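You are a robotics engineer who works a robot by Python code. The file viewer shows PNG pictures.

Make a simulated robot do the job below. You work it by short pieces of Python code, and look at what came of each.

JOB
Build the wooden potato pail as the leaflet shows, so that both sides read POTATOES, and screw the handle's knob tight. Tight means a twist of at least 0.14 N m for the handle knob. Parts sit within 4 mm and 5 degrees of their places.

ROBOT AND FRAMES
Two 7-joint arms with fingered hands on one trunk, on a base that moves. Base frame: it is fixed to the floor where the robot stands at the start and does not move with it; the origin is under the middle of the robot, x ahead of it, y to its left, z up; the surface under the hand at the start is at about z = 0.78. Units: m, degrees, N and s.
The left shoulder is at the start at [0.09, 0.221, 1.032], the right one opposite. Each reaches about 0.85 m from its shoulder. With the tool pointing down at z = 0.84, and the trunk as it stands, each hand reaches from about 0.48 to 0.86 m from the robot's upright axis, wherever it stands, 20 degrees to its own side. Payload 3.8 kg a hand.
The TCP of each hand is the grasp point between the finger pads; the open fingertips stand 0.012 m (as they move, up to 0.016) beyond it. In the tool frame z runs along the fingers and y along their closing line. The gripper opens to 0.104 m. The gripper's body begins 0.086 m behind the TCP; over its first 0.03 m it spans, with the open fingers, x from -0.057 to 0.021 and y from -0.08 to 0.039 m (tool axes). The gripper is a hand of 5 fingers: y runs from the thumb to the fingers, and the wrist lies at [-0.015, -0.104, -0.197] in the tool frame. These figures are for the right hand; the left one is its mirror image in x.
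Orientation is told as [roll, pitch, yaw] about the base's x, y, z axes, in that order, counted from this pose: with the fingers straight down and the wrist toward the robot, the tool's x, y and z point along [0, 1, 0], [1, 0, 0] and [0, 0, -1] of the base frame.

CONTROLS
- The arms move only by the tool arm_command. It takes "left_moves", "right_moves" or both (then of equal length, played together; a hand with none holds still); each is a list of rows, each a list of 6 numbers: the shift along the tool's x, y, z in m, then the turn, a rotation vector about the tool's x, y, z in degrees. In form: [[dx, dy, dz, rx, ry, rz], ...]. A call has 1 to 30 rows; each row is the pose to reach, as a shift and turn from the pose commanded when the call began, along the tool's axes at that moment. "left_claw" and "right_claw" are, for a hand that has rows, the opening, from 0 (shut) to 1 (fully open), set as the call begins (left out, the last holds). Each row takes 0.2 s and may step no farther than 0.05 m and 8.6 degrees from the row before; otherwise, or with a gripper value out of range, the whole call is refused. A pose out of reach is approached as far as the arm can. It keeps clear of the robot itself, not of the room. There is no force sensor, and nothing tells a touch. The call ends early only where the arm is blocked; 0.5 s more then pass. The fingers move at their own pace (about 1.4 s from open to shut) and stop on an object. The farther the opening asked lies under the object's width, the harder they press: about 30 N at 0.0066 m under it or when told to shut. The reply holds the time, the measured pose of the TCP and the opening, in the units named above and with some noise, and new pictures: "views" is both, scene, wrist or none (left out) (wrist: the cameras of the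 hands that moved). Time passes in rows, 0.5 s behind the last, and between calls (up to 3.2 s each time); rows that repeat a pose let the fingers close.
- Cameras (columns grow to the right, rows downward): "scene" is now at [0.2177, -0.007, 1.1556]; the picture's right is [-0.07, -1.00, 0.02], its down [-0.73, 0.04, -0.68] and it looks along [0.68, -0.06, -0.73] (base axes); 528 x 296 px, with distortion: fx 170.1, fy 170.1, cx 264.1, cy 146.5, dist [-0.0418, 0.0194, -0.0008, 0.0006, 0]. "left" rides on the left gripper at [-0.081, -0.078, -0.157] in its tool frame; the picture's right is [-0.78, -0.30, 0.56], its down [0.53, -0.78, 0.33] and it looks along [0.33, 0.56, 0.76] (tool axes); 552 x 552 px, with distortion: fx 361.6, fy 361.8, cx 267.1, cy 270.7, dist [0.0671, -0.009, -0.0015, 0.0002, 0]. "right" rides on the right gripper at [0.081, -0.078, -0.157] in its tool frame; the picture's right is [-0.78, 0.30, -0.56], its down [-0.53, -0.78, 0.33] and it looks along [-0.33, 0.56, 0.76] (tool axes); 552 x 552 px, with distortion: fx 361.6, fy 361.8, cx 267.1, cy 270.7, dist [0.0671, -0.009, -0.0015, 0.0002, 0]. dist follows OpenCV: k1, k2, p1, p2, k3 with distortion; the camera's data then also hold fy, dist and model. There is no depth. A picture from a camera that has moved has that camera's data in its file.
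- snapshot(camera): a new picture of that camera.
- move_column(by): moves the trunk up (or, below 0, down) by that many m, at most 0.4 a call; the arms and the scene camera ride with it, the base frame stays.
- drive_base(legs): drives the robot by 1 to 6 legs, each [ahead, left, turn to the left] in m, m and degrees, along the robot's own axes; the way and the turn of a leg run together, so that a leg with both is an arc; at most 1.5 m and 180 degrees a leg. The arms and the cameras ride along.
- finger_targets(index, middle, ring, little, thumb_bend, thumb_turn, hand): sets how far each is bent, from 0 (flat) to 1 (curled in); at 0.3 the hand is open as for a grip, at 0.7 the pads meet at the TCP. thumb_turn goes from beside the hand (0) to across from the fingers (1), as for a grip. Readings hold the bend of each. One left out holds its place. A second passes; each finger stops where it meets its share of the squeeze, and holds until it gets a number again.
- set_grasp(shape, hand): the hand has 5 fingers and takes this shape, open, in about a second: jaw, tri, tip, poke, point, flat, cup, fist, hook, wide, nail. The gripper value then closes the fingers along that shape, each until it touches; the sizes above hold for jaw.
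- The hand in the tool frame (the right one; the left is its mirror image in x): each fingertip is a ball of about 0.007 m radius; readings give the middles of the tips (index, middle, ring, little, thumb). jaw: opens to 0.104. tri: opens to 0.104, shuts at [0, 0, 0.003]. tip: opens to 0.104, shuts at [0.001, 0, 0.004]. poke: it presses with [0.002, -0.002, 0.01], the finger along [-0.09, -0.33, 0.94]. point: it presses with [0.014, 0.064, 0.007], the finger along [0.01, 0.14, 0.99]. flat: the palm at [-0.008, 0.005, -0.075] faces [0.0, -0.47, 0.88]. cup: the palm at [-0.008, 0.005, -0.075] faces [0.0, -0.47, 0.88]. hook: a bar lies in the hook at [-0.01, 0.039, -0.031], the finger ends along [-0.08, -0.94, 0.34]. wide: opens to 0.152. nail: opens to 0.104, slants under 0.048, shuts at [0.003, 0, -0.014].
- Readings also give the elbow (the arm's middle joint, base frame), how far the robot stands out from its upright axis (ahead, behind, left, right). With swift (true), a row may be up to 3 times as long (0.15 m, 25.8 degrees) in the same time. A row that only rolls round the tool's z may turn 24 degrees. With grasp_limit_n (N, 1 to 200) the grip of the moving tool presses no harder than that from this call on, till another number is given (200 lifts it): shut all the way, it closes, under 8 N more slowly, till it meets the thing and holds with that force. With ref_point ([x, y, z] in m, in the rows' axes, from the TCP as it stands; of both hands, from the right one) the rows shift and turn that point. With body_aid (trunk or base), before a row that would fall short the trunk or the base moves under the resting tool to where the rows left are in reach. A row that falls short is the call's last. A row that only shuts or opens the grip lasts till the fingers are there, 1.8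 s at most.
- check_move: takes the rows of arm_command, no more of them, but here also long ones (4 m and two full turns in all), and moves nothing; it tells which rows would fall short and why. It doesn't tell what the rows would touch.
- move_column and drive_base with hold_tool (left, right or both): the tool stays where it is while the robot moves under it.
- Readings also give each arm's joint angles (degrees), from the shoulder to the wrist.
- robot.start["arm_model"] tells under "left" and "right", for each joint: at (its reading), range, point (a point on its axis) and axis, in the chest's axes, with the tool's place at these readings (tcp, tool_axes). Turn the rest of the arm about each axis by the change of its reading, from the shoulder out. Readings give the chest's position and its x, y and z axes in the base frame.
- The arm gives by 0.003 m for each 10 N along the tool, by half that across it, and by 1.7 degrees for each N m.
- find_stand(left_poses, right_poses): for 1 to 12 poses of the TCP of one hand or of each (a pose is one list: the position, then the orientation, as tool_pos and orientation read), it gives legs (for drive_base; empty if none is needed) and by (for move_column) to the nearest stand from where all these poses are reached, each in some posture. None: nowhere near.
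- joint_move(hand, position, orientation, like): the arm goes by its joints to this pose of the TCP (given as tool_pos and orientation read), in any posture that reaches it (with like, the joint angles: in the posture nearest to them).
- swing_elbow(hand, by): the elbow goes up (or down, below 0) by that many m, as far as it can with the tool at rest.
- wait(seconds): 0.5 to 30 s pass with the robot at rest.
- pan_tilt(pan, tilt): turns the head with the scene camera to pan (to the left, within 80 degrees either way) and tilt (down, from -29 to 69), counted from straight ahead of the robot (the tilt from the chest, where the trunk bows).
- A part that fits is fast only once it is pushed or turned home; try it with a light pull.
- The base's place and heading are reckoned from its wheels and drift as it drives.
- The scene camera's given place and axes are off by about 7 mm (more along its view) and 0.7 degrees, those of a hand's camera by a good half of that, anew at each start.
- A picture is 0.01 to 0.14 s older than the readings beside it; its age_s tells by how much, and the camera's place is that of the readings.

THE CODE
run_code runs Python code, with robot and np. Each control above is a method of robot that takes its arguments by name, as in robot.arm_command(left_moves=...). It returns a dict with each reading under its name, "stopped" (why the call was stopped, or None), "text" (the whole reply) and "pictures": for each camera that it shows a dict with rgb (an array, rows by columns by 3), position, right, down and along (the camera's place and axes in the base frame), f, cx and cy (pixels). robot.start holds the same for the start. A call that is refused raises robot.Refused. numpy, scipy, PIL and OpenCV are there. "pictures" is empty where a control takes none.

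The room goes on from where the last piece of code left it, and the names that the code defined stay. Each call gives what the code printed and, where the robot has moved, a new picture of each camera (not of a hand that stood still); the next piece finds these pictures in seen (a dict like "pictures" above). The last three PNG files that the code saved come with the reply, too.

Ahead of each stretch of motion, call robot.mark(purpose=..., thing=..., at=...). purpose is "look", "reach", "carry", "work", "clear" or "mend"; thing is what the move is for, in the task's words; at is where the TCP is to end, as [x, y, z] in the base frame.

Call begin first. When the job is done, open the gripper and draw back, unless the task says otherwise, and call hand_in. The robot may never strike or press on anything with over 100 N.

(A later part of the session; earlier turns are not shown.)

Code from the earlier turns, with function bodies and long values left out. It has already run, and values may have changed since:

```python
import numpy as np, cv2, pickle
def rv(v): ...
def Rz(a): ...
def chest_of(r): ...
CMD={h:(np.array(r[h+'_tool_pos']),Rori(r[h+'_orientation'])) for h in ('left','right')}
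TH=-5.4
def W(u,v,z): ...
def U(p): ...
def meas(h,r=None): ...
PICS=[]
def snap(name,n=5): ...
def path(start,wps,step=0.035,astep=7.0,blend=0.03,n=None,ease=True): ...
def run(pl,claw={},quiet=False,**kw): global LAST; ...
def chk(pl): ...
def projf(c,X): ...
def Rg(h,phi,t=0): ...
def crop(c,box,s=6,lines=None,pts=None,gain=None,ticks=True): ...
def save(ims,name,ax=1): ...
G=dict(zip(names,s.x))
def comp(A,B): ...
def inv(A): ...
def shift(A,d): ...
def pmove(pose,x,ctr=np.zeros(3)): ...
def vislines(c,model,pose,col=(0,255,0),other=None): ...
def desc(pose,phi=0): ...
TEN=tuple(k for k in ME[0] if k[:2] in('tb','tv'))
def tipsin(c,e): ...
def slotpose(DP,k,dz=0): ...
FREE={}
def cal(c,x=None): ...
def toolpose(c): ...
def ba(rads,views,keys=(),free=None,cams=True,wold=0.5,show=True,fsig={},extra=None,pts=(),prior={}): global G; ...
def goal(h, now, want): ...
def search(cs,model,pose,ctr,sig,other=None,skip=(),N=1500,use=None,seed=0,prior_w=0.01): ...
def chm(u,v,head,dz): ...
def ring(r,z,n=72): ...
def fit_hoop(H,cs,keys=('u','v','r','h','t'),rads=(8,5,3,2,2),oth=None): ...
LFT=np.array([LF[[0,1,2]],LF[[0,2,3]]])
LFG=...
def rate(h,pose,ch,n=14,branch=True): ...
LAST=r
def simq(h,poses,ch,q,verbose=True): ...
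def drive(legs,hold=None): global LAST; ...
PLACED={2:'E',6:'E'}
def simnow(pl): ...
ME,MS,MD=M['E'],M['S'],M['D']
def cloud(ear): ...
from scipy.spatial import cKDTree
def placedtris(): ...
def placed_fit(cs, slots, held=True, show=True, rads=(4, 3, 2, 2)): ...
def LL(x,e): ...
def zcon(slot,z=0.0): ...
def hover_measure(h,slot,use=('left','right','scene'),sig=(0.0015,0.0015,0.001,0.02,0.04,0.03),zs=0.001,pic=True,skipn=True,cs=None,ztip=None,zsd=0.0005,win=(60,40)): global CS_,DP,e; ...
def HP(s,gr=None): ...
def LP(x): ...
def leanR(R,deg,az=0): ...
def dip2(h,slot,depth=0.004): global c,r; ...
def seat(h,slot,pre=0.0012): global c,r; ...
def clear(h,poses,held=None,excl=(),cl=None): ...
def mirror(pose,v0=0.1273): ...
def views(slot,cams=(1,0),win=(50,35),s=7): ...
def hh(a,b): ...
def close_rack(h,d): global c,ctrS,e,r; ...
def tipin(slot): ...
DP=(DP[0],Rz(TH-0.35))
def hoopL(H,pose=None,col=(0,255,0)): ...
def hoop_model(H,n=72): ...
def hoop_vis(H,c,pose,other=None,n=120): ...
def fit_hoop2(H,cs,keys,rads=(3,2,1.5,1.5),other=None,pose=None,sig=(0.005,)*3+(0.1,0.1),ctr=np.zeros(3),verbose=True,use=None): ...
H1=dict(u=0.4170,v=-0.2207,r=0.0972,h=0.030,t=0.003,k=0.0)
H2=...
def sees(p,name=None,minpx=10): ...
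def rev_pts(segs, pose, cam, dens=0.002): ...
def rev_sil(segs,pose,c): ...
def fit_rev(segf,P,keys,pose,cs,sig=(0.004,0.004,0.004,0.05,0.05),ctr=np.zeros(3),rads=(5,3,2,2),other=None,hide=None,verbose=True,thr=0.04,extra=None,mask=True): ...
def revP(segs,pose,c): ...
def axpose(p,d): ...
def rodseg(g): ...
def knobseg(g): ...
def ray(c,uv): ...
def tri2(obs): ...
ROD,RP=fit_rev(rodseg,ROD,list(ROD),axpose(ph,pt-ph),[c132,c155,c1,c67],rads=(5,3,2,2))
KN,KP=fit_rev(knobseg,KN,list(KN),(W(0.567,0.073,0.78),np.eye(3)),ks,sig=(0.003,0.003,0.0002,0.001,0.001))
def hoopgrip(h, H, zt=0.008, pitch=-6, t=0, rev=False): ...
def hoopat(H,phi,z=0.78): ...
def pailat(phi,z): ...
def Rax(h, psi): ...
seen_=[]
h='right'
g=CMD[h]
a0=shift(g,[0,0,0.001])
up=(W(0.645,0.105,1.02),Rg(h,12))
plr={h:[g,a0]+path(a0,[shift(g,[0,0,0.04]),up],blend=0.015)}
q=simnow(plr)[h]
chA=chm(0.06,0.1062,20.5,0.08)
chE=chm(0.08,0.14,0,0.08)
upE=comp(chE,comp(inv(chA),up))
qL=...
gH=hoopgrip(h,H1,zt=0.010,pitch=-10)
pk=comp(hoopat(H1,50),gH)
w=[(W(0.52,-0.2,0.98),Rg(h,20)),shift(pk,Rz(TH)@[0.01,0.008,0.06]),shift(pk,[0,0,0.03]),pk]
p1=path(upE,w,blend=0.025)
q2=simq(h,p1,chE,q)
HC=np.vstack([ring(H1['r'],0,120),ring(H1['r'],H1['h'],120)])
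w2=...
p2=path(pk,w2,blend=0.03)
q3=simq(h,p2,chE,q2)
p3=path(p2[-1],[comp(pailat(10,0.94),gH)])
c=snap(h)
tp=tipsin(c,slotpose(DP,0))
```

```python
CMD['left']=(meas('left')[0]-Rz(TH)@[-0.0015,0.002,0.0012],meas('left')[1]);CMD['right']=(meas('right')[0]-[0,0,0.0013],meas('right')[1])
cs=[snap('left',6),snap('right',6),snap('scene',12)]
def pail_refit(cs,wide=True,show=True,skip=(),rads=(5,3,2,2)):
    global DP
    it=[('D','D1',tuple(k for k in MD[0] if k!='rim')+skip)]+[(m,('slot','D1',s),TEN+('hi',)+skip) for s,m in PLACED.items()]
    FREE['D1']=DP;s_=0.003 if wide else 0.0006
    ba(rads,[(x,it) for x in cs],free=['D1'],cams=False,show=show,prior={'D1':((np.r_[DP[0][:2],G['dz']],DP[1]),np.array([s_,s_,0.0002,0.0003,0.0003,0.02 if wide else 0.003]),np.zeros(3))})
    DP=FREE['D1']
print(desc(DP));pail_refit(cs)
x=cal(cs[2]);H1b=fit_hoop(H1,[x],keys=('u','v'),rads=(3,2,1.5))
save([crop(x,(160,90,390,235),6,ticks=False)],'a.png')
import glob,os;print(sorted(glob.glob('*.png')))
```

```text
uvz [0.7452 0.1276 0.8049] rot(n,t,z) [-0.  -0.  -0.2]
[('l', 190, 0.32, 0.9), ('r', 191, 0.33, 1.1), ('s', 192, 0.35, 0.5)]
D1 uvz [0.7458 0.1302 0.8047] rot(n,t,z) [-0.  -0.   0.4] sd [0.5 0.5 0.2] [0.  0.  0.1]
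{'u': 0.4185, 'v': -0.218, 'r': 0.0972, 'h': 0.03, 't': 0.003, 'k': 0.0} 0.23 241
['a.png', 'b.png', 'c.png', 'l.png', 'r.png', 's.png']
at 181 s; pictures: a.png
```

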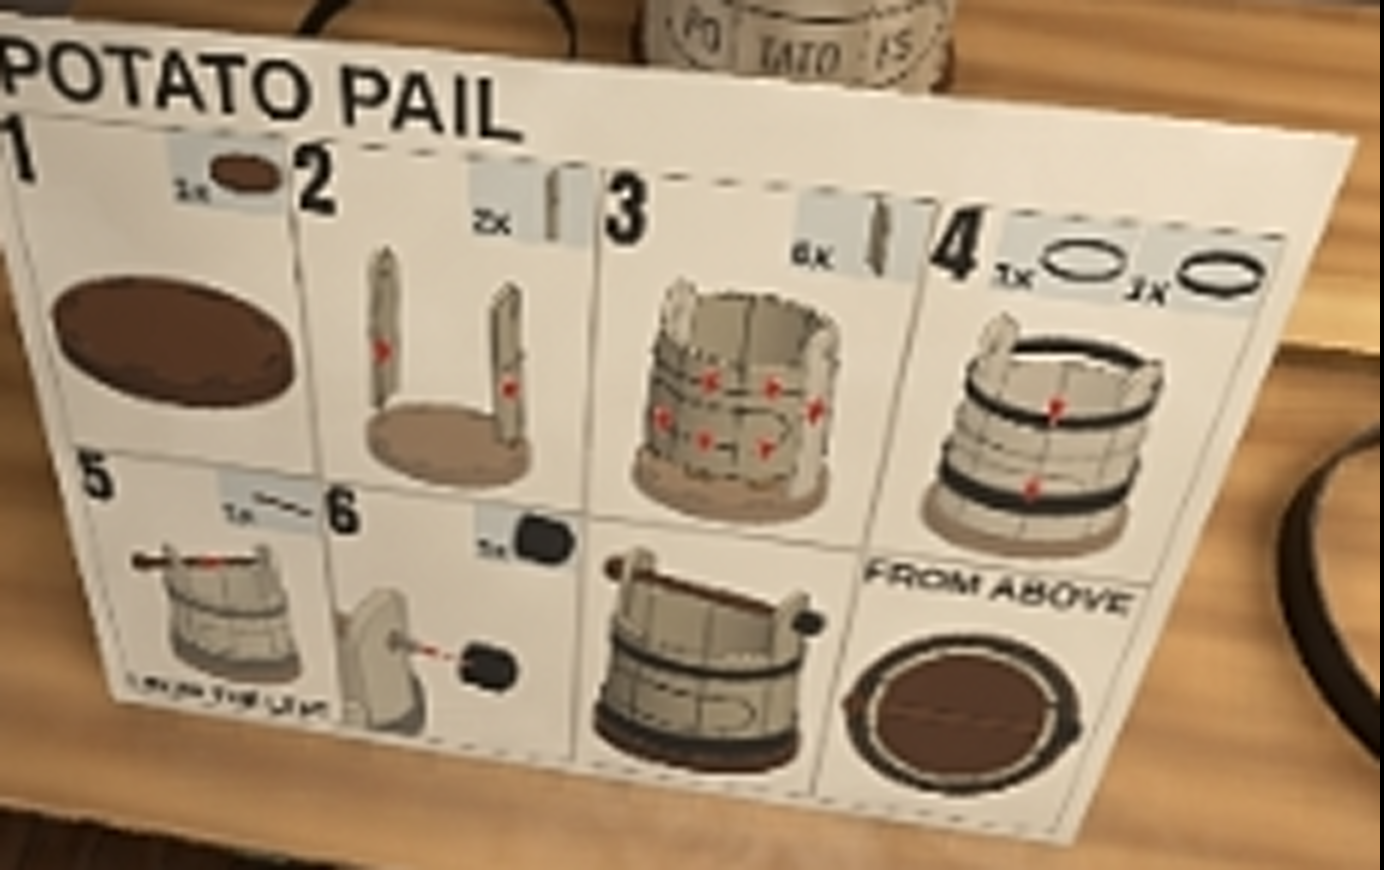

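```python
H1.update(u=0.418,v=-0.218);H2.update(u=H2['u']+0.0005,v=H2['v']+0.0028)
dW=Rz(TH)@np.array([0.001,0.0027,0]);RP=shift(RP,dW);KP=shift(KP,dW)
h='right';gH=hoopgrip(h,H1,zt=0.010,pitch=-10);pk=shift(comp(hoopat(H1,52),gH),[0,0,-0.0008])
w=[(W(0.52,-0.2,0.97),Rg(h,20)),shift(pk,Rz(TH)@[0.01,0.008,0.06]),shift(pk,[0,0,0.03]),pk]
pl={h:path(CMD[h],w,blend=0.022)};simnow(pl);chk(pl)
robot.mark(purpose='reach',thing='wide hoop',at=[float(x) for x in pk[0]])
r=run(pl)
c=snap(h);H1n,po=fit_hoop2(H1,[c],('u','v'),rads=(8,5,3,2))
def tipsw(c):
    p,R=toolpose(c);ft=np.array(c['read'][c['name']+'_fingertips']);return p+ft[[0,1,4]]@R.T
tw=tipsw(c);print('tip r-rmid',((np.linalg.norm((tw-po[0])[:,:2],axis=1)-H1['r'])*1e3).round(1),'z',((tw[:,2]-0.78)*1e3).round(1))
save([crop(c,(0,0,552,552),1.6,hoopL(H1n))],'a.png')
```

```text
right 15 err 0.0001 q [134, 139, -127, 113, 107, -74, -76] elbow [-0.02 -0.29  1.  ] arm clr (0.147, 0) hand clr (0.097, 2) margin (8, 2, 13)
every row is in reach
left uvz [0.6488 0.4378 1.0776] err mm [-1.6  1.7  1.2] deg [0. 0. 0.] open 0.0213 q [ 138.   66. -115.   97.  111.  -61.  -60.] elb [0.25 0.62 1.21]
right uvz [ 0.3576 -0.2943  0.8047] err mm [-0.6  0.3  1.5] deg [ 0.2 -0.3 -0. ] open 0.0229 q [ 124.  134. -125.  113.  115.  -66.  -79.] elb [-0.02 -0.31  1.04]
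{'u': 0.4172, 'v': -0.2197} sd [0.1 0.1] [215]
tip r-rmid [-19.5 -18.7  17.7] z [23.4 24.6 16.8]
at 184 s; pictures: scene, right, a.png
```

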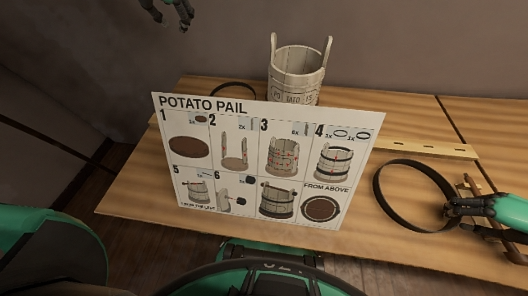

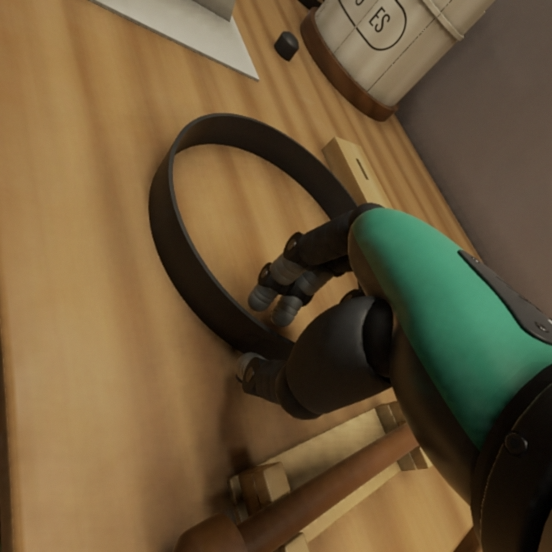

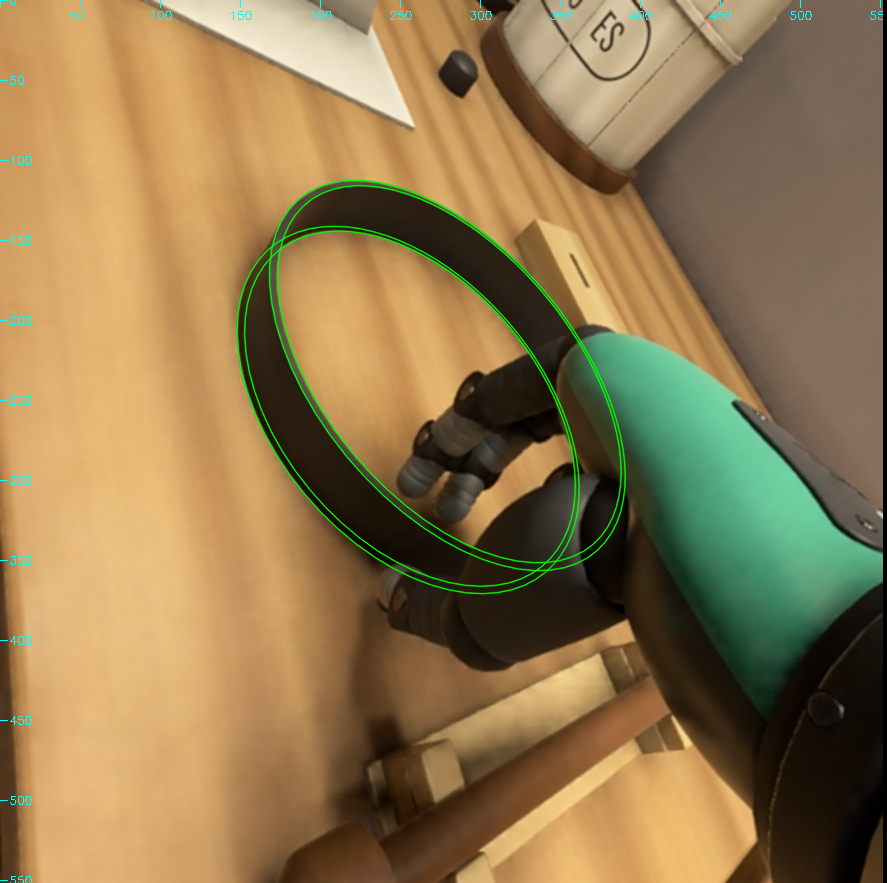

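```python
H1.update(u=H1n['u'],v=H1n['v']);cH=c
g=shift(CMD[h],Rz(TH+52)@[-0.0007,0,-0.0015])
r=run({h:[g]*4},claw={h:0},grasp_limit_n=30)
c=snap(h);ctrP=np.array([-H1['r'],0,0.02])
_,eh=fit_hoop2(H1,[c],(),rads=(5,3,2),pose=hoopat(H1,52),ctr=ctrP,sig=(0.002,0.002,0.001,0.05,0.05))
def tips_h(c,eh,H): t=(tipsw(c)-eh[0])@eh[1];return 'tips r '+str(((np.linalg.norm(t[:,:2],axis=1)-H['r'])*1e3).round(1))+' z '+str((t[:,2]*1e3).round(1))
print(desc(eh,52),tips_h(c,eh,H1));GH=comp(inv(eh),toolpose(c))
robot.mark(purpose='carry',thing='wide hoop',at=[float(x) for x in comp(pailat(10,0.94),gH)[0]])
g=CMD[h];r=run({h:[shift(g,[0,0,z]) for z in (0.005,0.015,0.03,0.042,0.048)]})
c=snap(h);n0=comp(toolpose(c),inv(GH))
save([crop(c,(100,50,452,402),2.2,hoopL(H1,n0))],'a.png')
```

```text
left uvz [0.6488 0.438  1.0776] err mm [-1.6  1.9  1.2] deg [0. 0. 0.] open 0.0213 q [ 138.   66. -115.   97.  111.  -61.  -60.] elb [0.25 0.62 1.21]
right uvz [ 0.3577 -0.2943  0.8038] err mm [-0.   0.8  2.1] deg [ 0.  -0.3 -0. ] open 0.0002 q [ 124.  134. -125.  113.  115.  -66.  -79.] elb [-0.02 -0.31  1.04]
{} sd [0.5 0.1 0.6 2.1 1.9] [216]
uvz [ 0.4191 -0.2182  0.7794] rot(n,t,z) [-0.   0.1 -0. ] tips r [-5.8 -6.7  7.8] z [18.9 18.9 19. ]
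left uvz [0.6489 0.4378 1.0776] err mm [-1.5  1.7  1.2] deg [0. 0. 0.] open 0.0213 q [ 138.   66. -115.   97.  111.  -61.  -60.] elb [0.25 0.62 1.21]
right uvz [ 0.3579 -0.2944  0.8503] err mm [0.2 0.7 0.6] deg [ 0.  -0.1  0.2] open 0.0002 q [ 121.  134. -116.  116.  117.  -70.  -74.] elb [-0.03 -0.31  1.05]
at 187 s; pictures: scene, right, a.png
```

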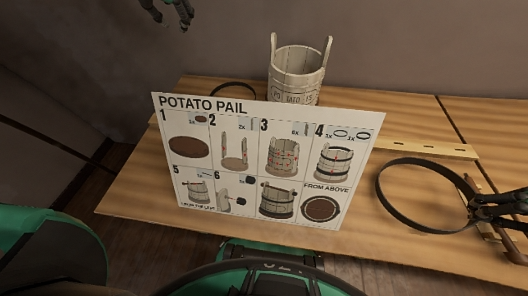

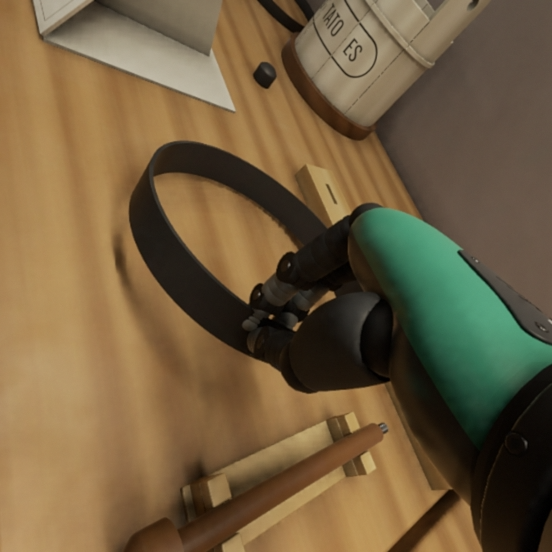

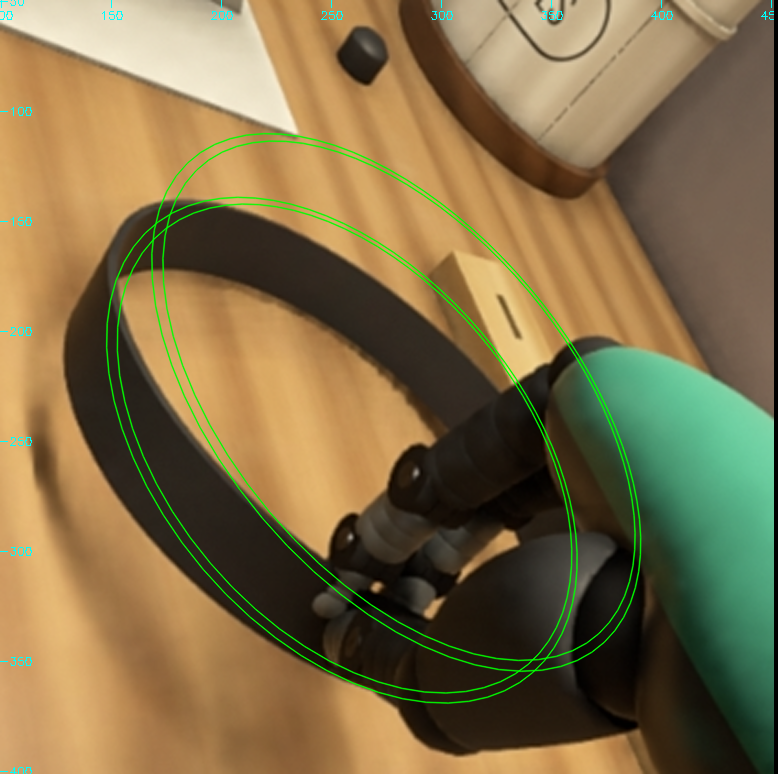

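```python
def hoop_search(H,cs,n0,ctr,sig=(0.002,0.002,0.002,0.08,0.15,0.03),other=None):
    M=hoop_model(H);e_=search(cs,M,n0,ctr,sig,other=other,N=1000)
    return fit_hoop2(H,cs,(),rads=(4,3,2,1.5),pose=e_,ctr=ctr,sig=(0.003,0.003,0.003,0.05,0.05),other=other)[1]
sc=snap('scene',6)
eh=hoop_search(H1,[c,sc],pmove(n0,np.r_[0,0,0,0,0.2,0],ctrP),ctrP)
def hoopdesc(eh,H,phi): 
    X=ring(H['r'],0)@eh[1].T+eh[0];return desc(eh,phi)+' low z %.4f high z %.4f'%(X[:,2].min(),X[:,2].max())
print(hoopdesc(eh,H1,52),tips_h(c,eh,H1));print(LAST['right_fingertips'],LAST['right_bend'])
save([crop(c,(100,100,400,400),2.5,hoopL(H1,eh)),crop(c,(220,260,330,380),6.25,gain=3.5)],'a.png')
save([crop(sc,(360,140,528,260),6,hoopL(H1,eh))],'b.png')
```

```text
{} sd [0.4 0.1 0.3 1.8 1.4] [200, 233]
uvz [ 0.4131 -0.2206  0.8064] rot(n,t,z) [-1.5 13.7  2.4] low z 0.7832 high z 0.8295 tips r [-3.5 -4.7  5.1] z [19.5 20.6 17.8]
[[0.0084, 0.0045, 0.0047], [-0.0086, 0.007, 0.0039], [-0.0251, -0.0054, -0.0647], [-0.0374, -0.0049, -0.0695], [-0.0012, -0.0039, 0.0025]] [0.7, 0.7, 1.0, 1.0, 0.71, 1.0]
at 187 s; pictures: a.png, b.png
```

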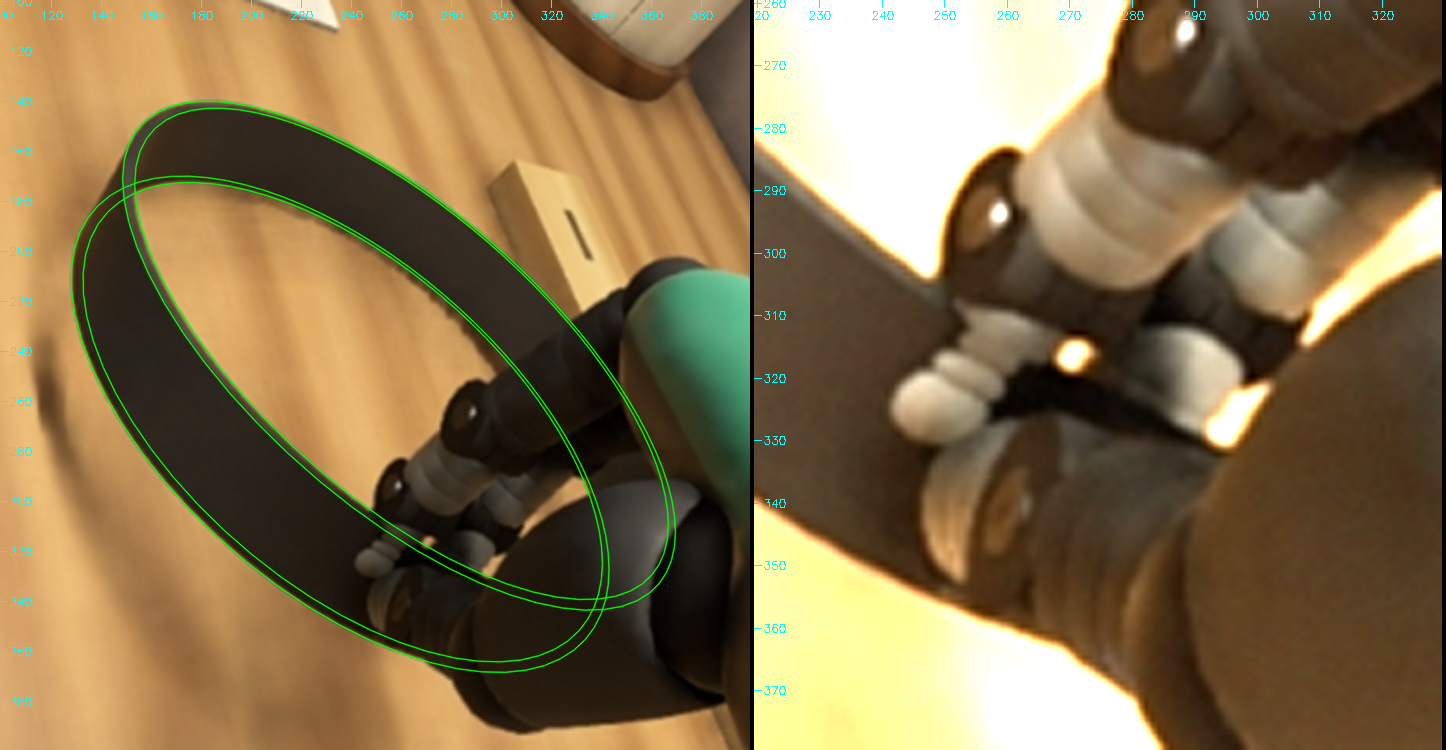

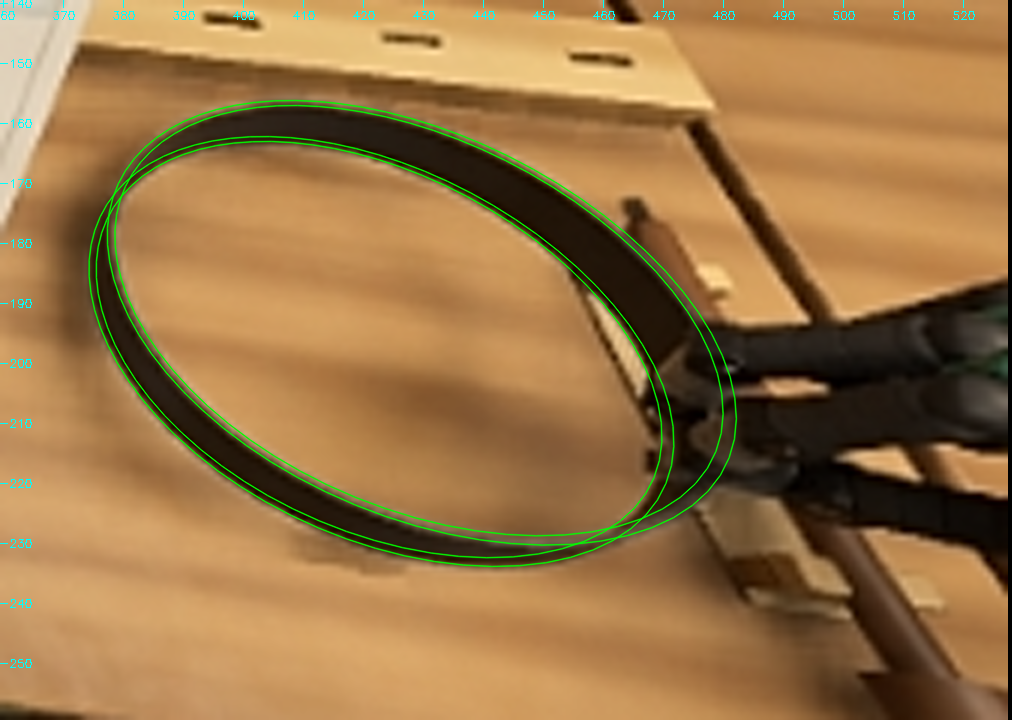

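```python
def level(eh,ctr):
    # same hoop pose, levelled about the pinch point
    p=eh[0]+eh[1]@ctr;ax=np.cross(eh[1][:,2],[0,0,1]);R=rv(ax/np.linalg.norm(ax)*np.arcsin(np.linalg.norm(ax)))@eh[1];return p-R@ctr,R
g1=shift(goal(h,eh,level(eh,ctrP)),[0,0,0.012])
pl={h:path(CMD[h],[g1],astep=4)};simnow(pl)
GH=comp(inv(eh),toolpose(c))
r=run(pl)
c=snap(h);sc=snap('scene',6);n0=comp(toolpose(c),inv(GH))
eh=hoop_search(H1,[c,sc],n0,ctrP)
print(hoopdesc(eh,H1,52),tips_h(c,eh,H1));print(r['t'],LAST['right_fingertips'],LAST['right_bend'])
save([crop(c,(100,100,400,400),2.5,hoopL(H1,eh)),crop(c,(220,260,330,380),6.25,gain=3.5)],'a.png')
```

```text
right 5 err 0.0001 q [127, 137, -120, 109, 128, -75, -82] elbow [-0.03 -0.3   1.03] arm clr (0.268, 0) hand clr (0.243, 0) margin (10, 2, 4)
left uvz [0.6489 0.4379 1.0776] err mm [-1.5  1.8  1.2] deg [0. 0. 0.] open 0.0213 q [ 138.   66. -115.   97.  111.  -61.  -60.] elb [0.25 0.62 1.21]
right uvz [ 0.3582 -0.2958  0.8619] err mm [ 0.6 -0.6  1. ] deg [ 0.2 -0.   0.2] open 0.0002 q [ 127.  136. -120.  109.  129.  -75.  -83.] elb [-0.03 -0.3   1.02]
{} sd [0.3 0.1 0.3 1.8 1.2] [211, 234]
uvz [ 0.4166 -0.2142  0.8392] rot(n,t,z) [-0.1  0.4  1.9] low z 0.8385 high z 0.8398 tips r [-4.6 -4.7  4.7] z [20.9 20.3 17.4]
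188.6 [[0.0091, 0.006, 0.0036], [-0.0105, 0.0067, 0.0038], [-0.0246, -0.0034, -0.066], [-0.0374, -0.0062, -0.071], [-0.0012, -0.0039, 0.0025]] [0.7, 0.7, 1.0, 1.0, 0.71, 1.0]
at 189 s; pictures: scene, right, a.png
```

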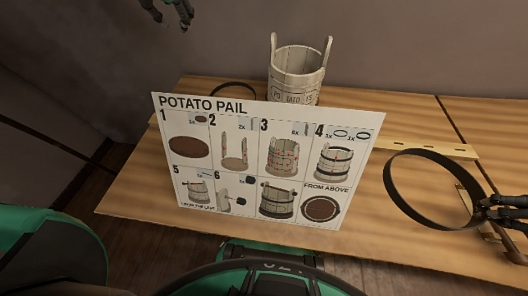

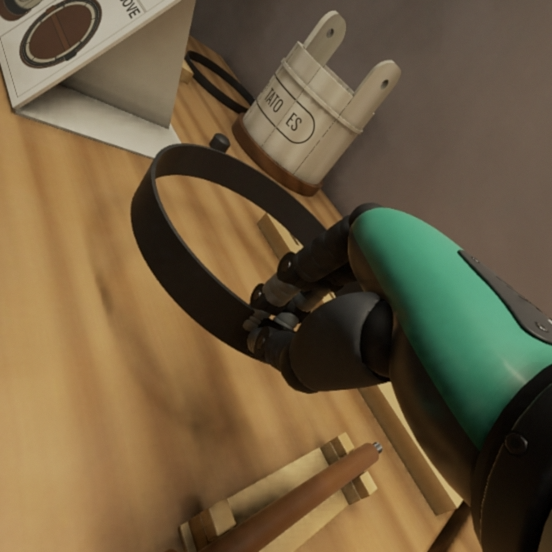

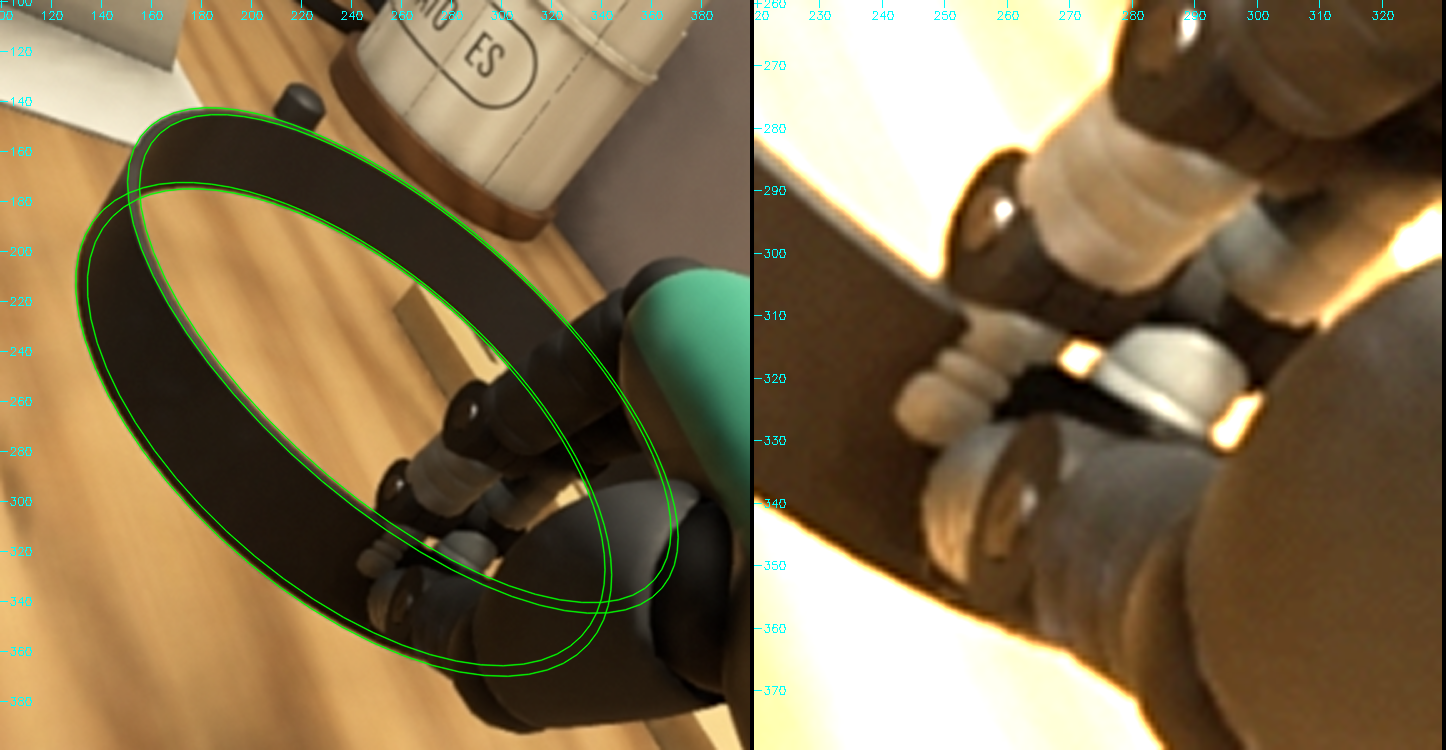

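```python
GH=comp(inv(eh),CMD[h]);GHm=comp(inv(eh),toolpose(c));print((GH[0]*1e3).round(1))
for ph_ in (20,30,40):
    w2=[comp(x,GH) for x in ((W(0.44,-0.21,0.9),Rz(TH+52)),(W(0.56,-0.19,1.02),Rz(TH+48)),(W(0.69,-0.05,1.07),Rz(TH+ph_+6)),pailat(ph_,1.062))]
    p2=path(CMD[h],w2,blend=0.03,step=0.03);print('phi',ph_);q3=simnow({h:p2})[h];clear(h,p2,GH,cl=HC)
    p3=path(p2[-1],[comp(pailat(ph_,0.943),GH)],step=0.025);simq(h,p3,chest_of(LAST),q3);clear(h,p3,GH,cl=HC)
```

```text
[-100.4   -0.1   21.2]
phi 20
right 23 err 0.0001 q [121, 47, -98, 116, 53, -55, 69] elbow [ 0.34 -0.27  1.21] arm clr (0.132, 22) hand clr (0.121, 17) margin (11, 2, 0)
 hand mm [453, 446, 435, 421, 407, 394, 380, 366, 344, 318, 291, 265, 240, 216, 192, 168, 145, 124, 108, 94, 87, 86, 87] wall 0.189
 part mm [282, 274, 263, 249, 234, 220, 208, 193, 171, 146, 120, 96, 74, 55, 44, 40, 43, 55, 66, 50, 36, 34, 36]
right 7 err 0.0002 q [108, 47, -105, 118, 31, -51, 81] elbow [ 0.35 -0.27  1.16] arm clr (0.026, 6) hand clr (0.028, 6) margin (26, 4, 2)
 hand mm [79, 68, 58, 44, 27, 12, 5] wall 0.189
 part mm [25, 13, 12, 11, 10, 9, 9]
phi 30
right 23 err 0.0001 q [125, 51, -104, 113, 65, -41, 53] elbow [ 0.32 -0.29  1.21] arm clr (0.141, 22) hand clr (0.135, 18) margin (11, 2, 0)
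 hand mm [453, 446, 436, 422, 408, 395, 382, 367, 347, 321, 295, 269, 244, 220, 197, 172, 149, 127, 108, 91, 80, 78, 77] wall 0.174
 part mm [282, 275, 264, 249, 235, 221, 209, 194, 174, 148, 123, 98, 75, 55, 43, 40, 44, 55, 66, 50, 36, 34, 36]
right 7 err 0.0002 q [110, 52, -107, 115, 39, -35, 68] elbow [ 0.34 -0.29  1.16] arm clr (0.041, 6) hand clr (0.038, 6) margin (29, 4, 2)
 hand mm [70, 56, 46, 37, 25, 12, 5] wall 0.174
 part mm [25, 13, 12, 11, 10, 9, 9]
phi 40
right 23 err 0.0001 q [132, 52, -114, 106, 89, -28, 26] elbow [ 0.31 -0.29  1.23] arm clr (0.159, 22) hand clr (0.139, 19) margin (11, 2, 0)
 hand mm [453, 446, 436, 422, 408, 395, 382, 368, 349, 323, 298, 273, 248, 224, 201, 177, 152, 129, 107, 88, 74, 69, 69] wall 0.158
 part mm [282, 275, 264, 250, 235, 221, 209, 195, 175, 150, 124, 99, 76, 56, 43, 40, 43, 55, 66, 50, 36, 34, 36]
right 7 err 0.0002 q [118, 53, -117, 109, 58, -19, 46] elbow [ 0.33 -0.3   1.18] arm clr (0.074, 6) hand clr (0.048, 6) margin (28, 3, 3)
 hand mm [60, 46, 34, 27, 16, 12, 5] wall 0.158
 part mm [25, 13, 12, 11, 10, 9, 9]
at 189 s; pictures: none, as the robot has not moved
```

```python
PH=36
w2=[comp(x,GH) for x in ((W(0.44,-0.21,0.9),Rz(TH+52)),(W(0.56,-0.19,1.02),Rz(TH+48)),(W(0.69,-0.05,1.07),Rz(TH+PH+5)),(pailat(PH,1.065)[0]+Rz(TH)@[-0.005,-0.03,0],Rz(TH+PH)),pailat(PH,1.048))]
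pl={h:path(CMD[h],w2,blend=0.025,step=0.028)};simnow(pl);clear(h,pl[h],GH,cl=HC)
robot.mark(purpose='carry',thing='wide hoop',at=[float(x) for x in w2[-1][0]])
r=run(pl)
def hoop_meas(h,H,ctr,phi,pic=True,refit=True):
    global CS_,eh,GHm,c
    CS_=[snap(n,6) for n in ('left','right','scene')]
    if refit:pail_refit(CS_,wide=False,rads=(3,2,2));CS_=[cal(x) for x in CS_]
    c=[x for x in CS_ if x['name']==h][0];n0=comp(toolpose(c),inv(GHm));oth=np.vstack([placedtris(),LFT])
    eh=hoop_search(H,CS_,n0,ctr,sig=(0.0015,0.0015,0.0015,0.04,0.05,0.02),other=oth);GHm=comp(inv(eh),toolpose(c))
    print(hoopdesc(eh,H,phi),tips_h(c,eh,H));print('centre off (radial,tang) mm',(Rz(TH+phi).T@(eh[0]-DP[0])*1e3).round(1),'tip z',tipsw(c)[:,2].round(4))
    if pic:
        L=lambda x:vislines(x,hoop_model(H),eh,other=oth)+LP(x);ims=[]
        for x in CS_[:2]:
            m=projf(x,eh[0]);ims.append(crop(x,(max(m[0]-150,0),max(m[1]-150,0),max(m[0]-150,0)+300,max(m[1]-150,0)+300),2.5,L(x)))
        save(ims,'a.png')
hoop_meas(h,H1,ctrP,PH)
```

```text
right 24 err 0.0001 q [127, 53, -110, 110, 74, -32, 40] elbow [ 0.32 -0.29  1.21] arm clr (0.139, 23) hand clr (0.126, 23) margin (11, 2, 0)
 hand mm [453, 446, 438, 424, 411, 398, 386, 372, 356, 332, 307, 283, 258, 235, 212, 190, 166, 143, 121, 102, 85, 73, 65, 62] wall 0.165
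 part mm [282, 275, 266, 252, 238, 224, 212, 200, 183, 159, 134, 110, 87, 65, 49, 41, 41, 48, 60, 67, 48, 33, 24, 23]
left uvz [0.6492 0.438  1.0775] err mm [-1.2  1.9  1.1] deg [0. 0. 0.] open 0.0213 q [ 138.   66. -114.   97.  111.  -61.  -60.] elb [0.25 0.62 1.21]
right uvz [0.6651 0.0703 1.0693] err mm [ 0.4 -0.8  0.1] deg [ 0.1 -0.1  0.1] open 0.0002 q [ 127.   53. -109.  110.   74.  -32.   40.] elb [ 0.32 -0.29  1.21]
[('l', 199, 0.33, 1.0), ('r', 200, 0.28, 1.3), ('s', 201, 0.39, 0.4)]
D1 uvz [0.7456 0.1303 0.8048] rot(n,t,z) [-0.  -0.   0.5] sd [0.4 0.4 0.2] [0.  0.  0.1]
{} sd [0.2 0.1 0.2 0.9 1.1] [218, 208, 196]
uvz [0.7436 0.1296 1.0464] rot(n,t,z) [0.  1.  0.3] low z 1.0447 high z 1.0481 tips r [-5.4 -6.9  3.8] z [19.6 19.2 17.1]
centre off (radial,tang) mm [ -2.    0.7 241.6] tip z [1.0676 1.0671 1.0653]
at 194 s; pictures: scene, right, a.png
```

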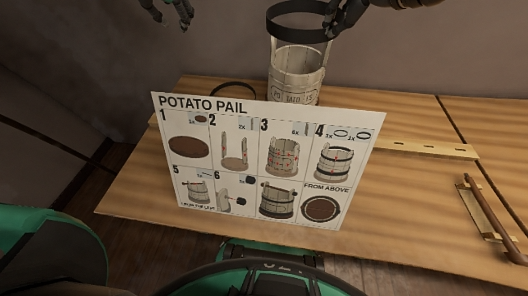

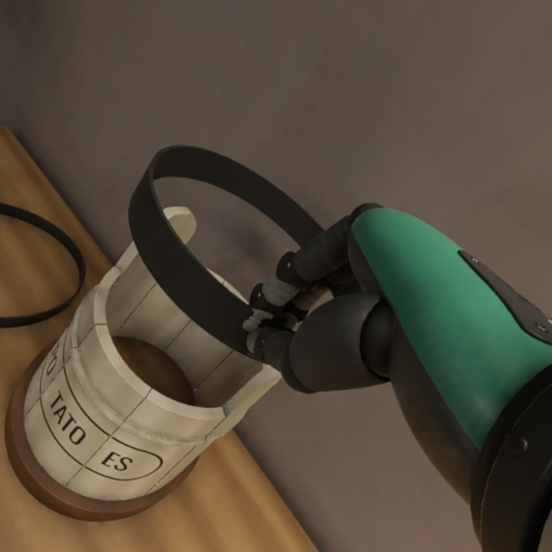

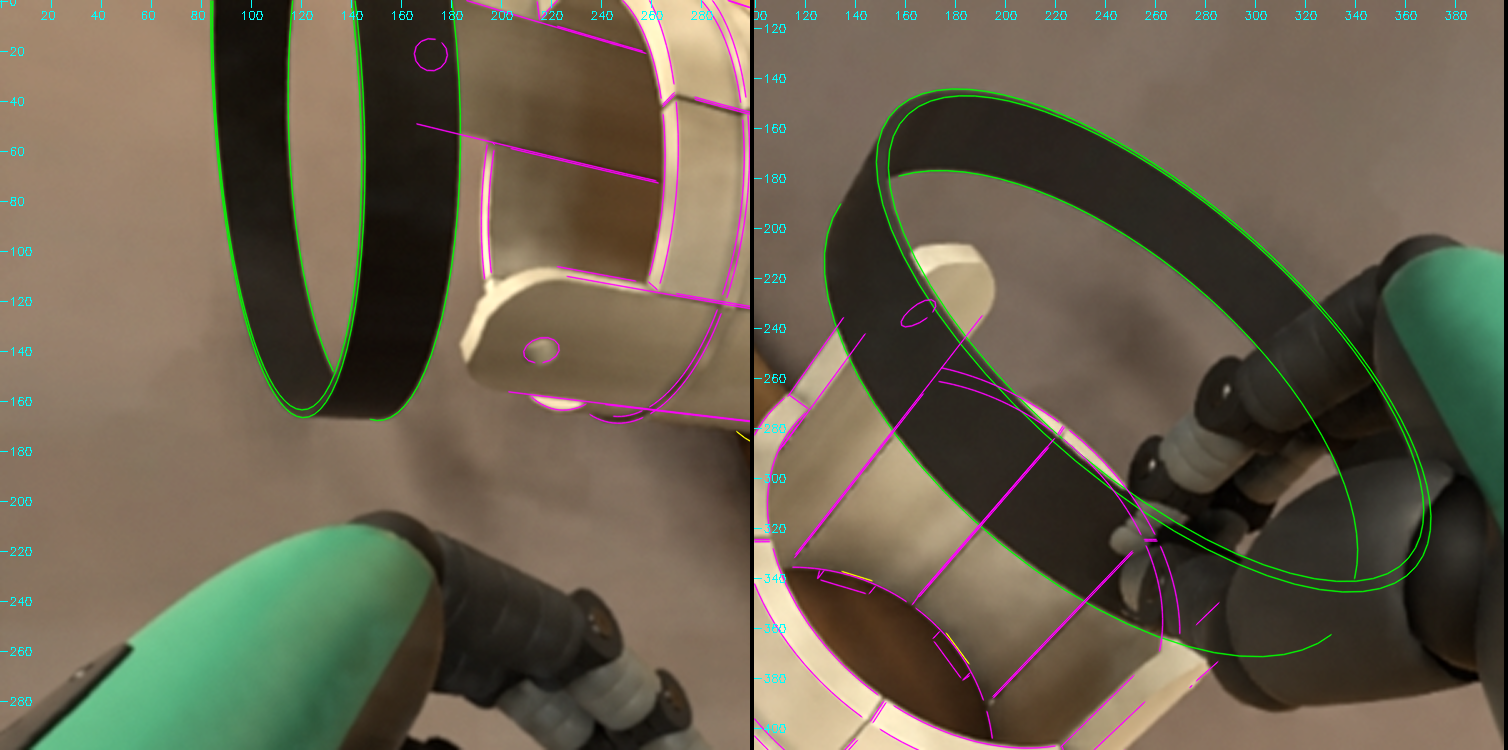

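```python
def pz(z,rad=0.0,pit=0.0):
    p=pailat(PH,z);p=(p[0]+p[1]@[rad,0,0],p[1]);return pmove(p,np.r_[0,0,0,0,np.radians(pit),0],ctrP)
w=[goal(h,eh,pz(1.025,0.001)),goal(h,eh,pz(0.96,0.001,-1)),goal(h,eh,pz(0.9435,0.0015,-1.5))]
pl={h:path(CMD[h],w,step=0.02,blend=0.01)};simnow(pl);clear(h,pl[h],comp(inv(eh),CMD[h]),cl=HC)
robot.mark(purpose='carry',thing='wide hoop',at=[float(x) for x in w[-1][0]])
r=run(pl)
hoop_meas(h,H1,ctrP,PH,refit=False)
```

```text
right 7 err 0.0001 q [110, 54, -109, 112, 42, -26, 60] elbow [ 0.33 -0.3   1.16] arm clr (0.053, 6) hand clr (0.039, 6) margin (32, 4, 2)
 hand mm [55, 43, 34, 27, 17, 11, 5] wall 0.163
 part mm [15, 12, 11, 10, 9, 8, 7]
left uvz [0.6496 0.4376 1.0771] err mm [-0.7  1.5  0.7] deg [0. 0. 0.] open 0.0213 q [ 137.   66. -114.   97.  111.  -61.  -60.] elb [0.25 0.62 1.21]
right uvz [0.6674 0.0735 0.9638] err mm [ 0.2  0.6 -0.7] deg [-0.1  0.3 -0.1] open 0.0002 q [ 110.   54. -109.  112.   41.  -26.   61.] elb [ 0.33 -0.3   1.16]
{} sd [0.2 0.1 0.2 1.7 1.5] [181, 144, 168]
uvz [0.7485 0.1302 0.9448] rot(n,t,z) [ 0.1 -1.2  0.3] low z 0.9427 high z 0.9468 tips r [-4.  -5.6  5.2] z [20.5 21.7 18. ]
centre off (radial,tang) mm [  2.2  -1.8 139.9] tip z [0.9633 0.9645 0.9606]
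at 196 s; pictures: scene, right, a.png
```

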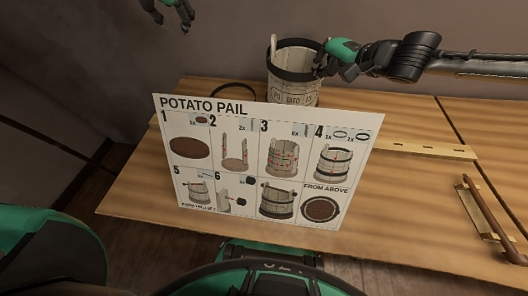

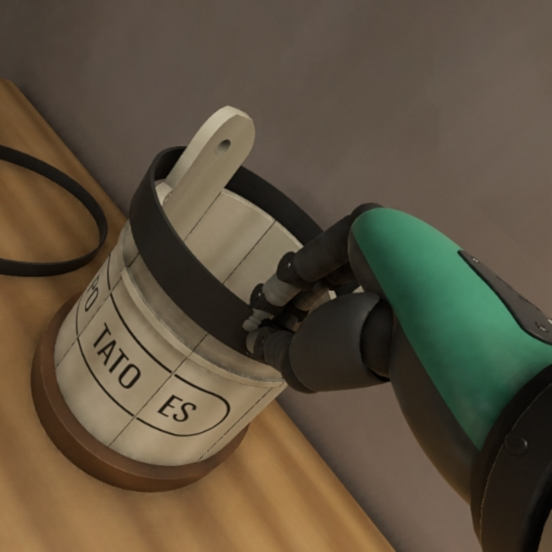

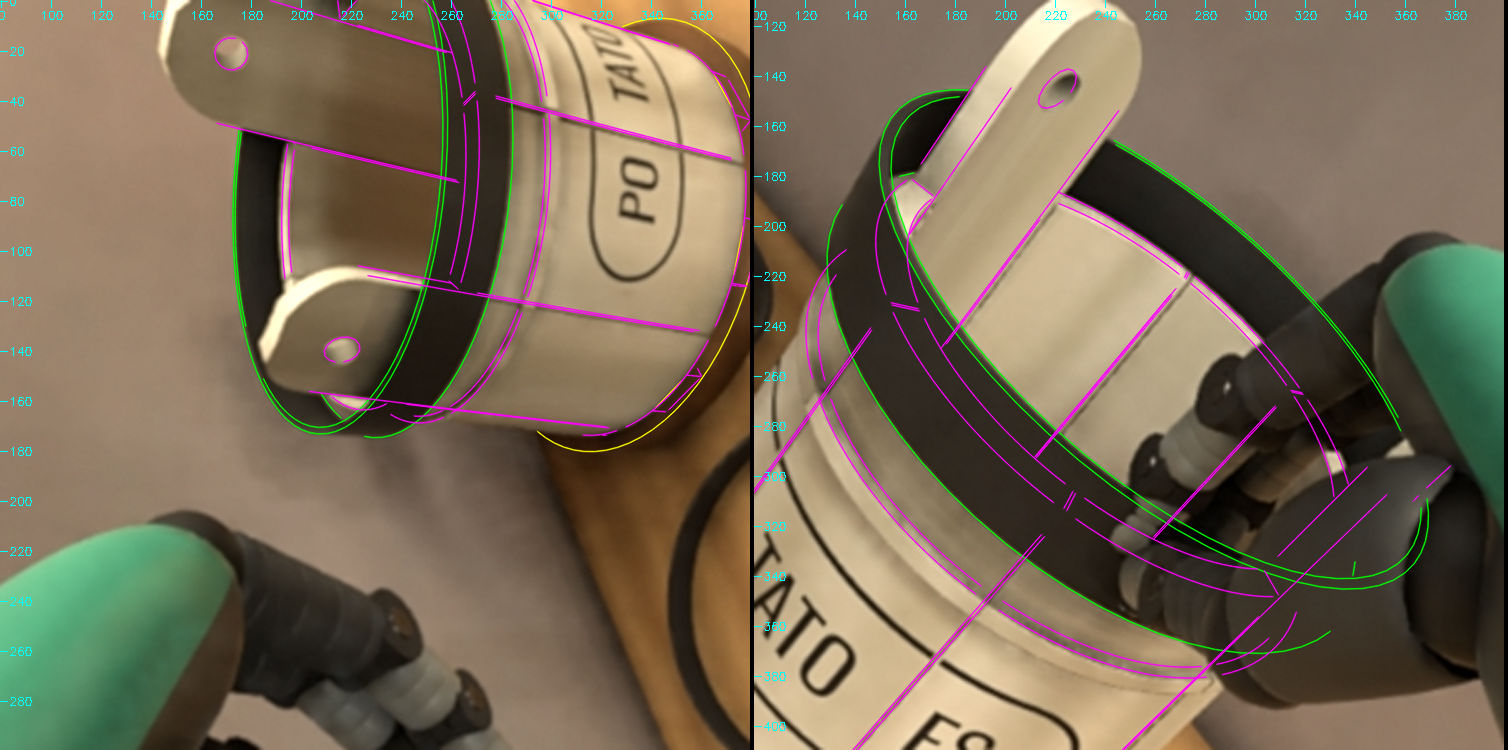

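```python
g=shift(CMD[h],Rz(TH+PH)@[-0.0005,0.0015,-0.0012])
r=run({h:[g]},quiet=True)
robot.mark(purpose='clear',thing='wide hoop',at=[float(x) for x in g[0]])
r=run({h:[g,g]},claw={h:0.32})
CS_=[snap(n,6) for n in ('left','right','scene')]
save([crop(CS_[0],(120,0,450,260),2.3),crop(CS_[1],(0,90,400,520),1.8)],'a.png')
```

```text
left uvz [0.6491 0.4375 1.0776] err mm [-1.2  1.4  1.2] deg [0. 0. 0.] open 0.0213 q [ 137.   66. -114.   97.  111.  -61.  -60.] elb [0.25 0.62 1.21]
right uvz [0.6676 0.0727 0.9636] err mm [ 1.6 -1.2  0.3] deg [ 0.1 -0.1 -0.1] open 0.0315 q [ 109.   54. -108.  112.   40.  -26.   61.] elb [ 0.33 -0.3   1.16]
at 198 s; pictures: scene, right, a.png
```

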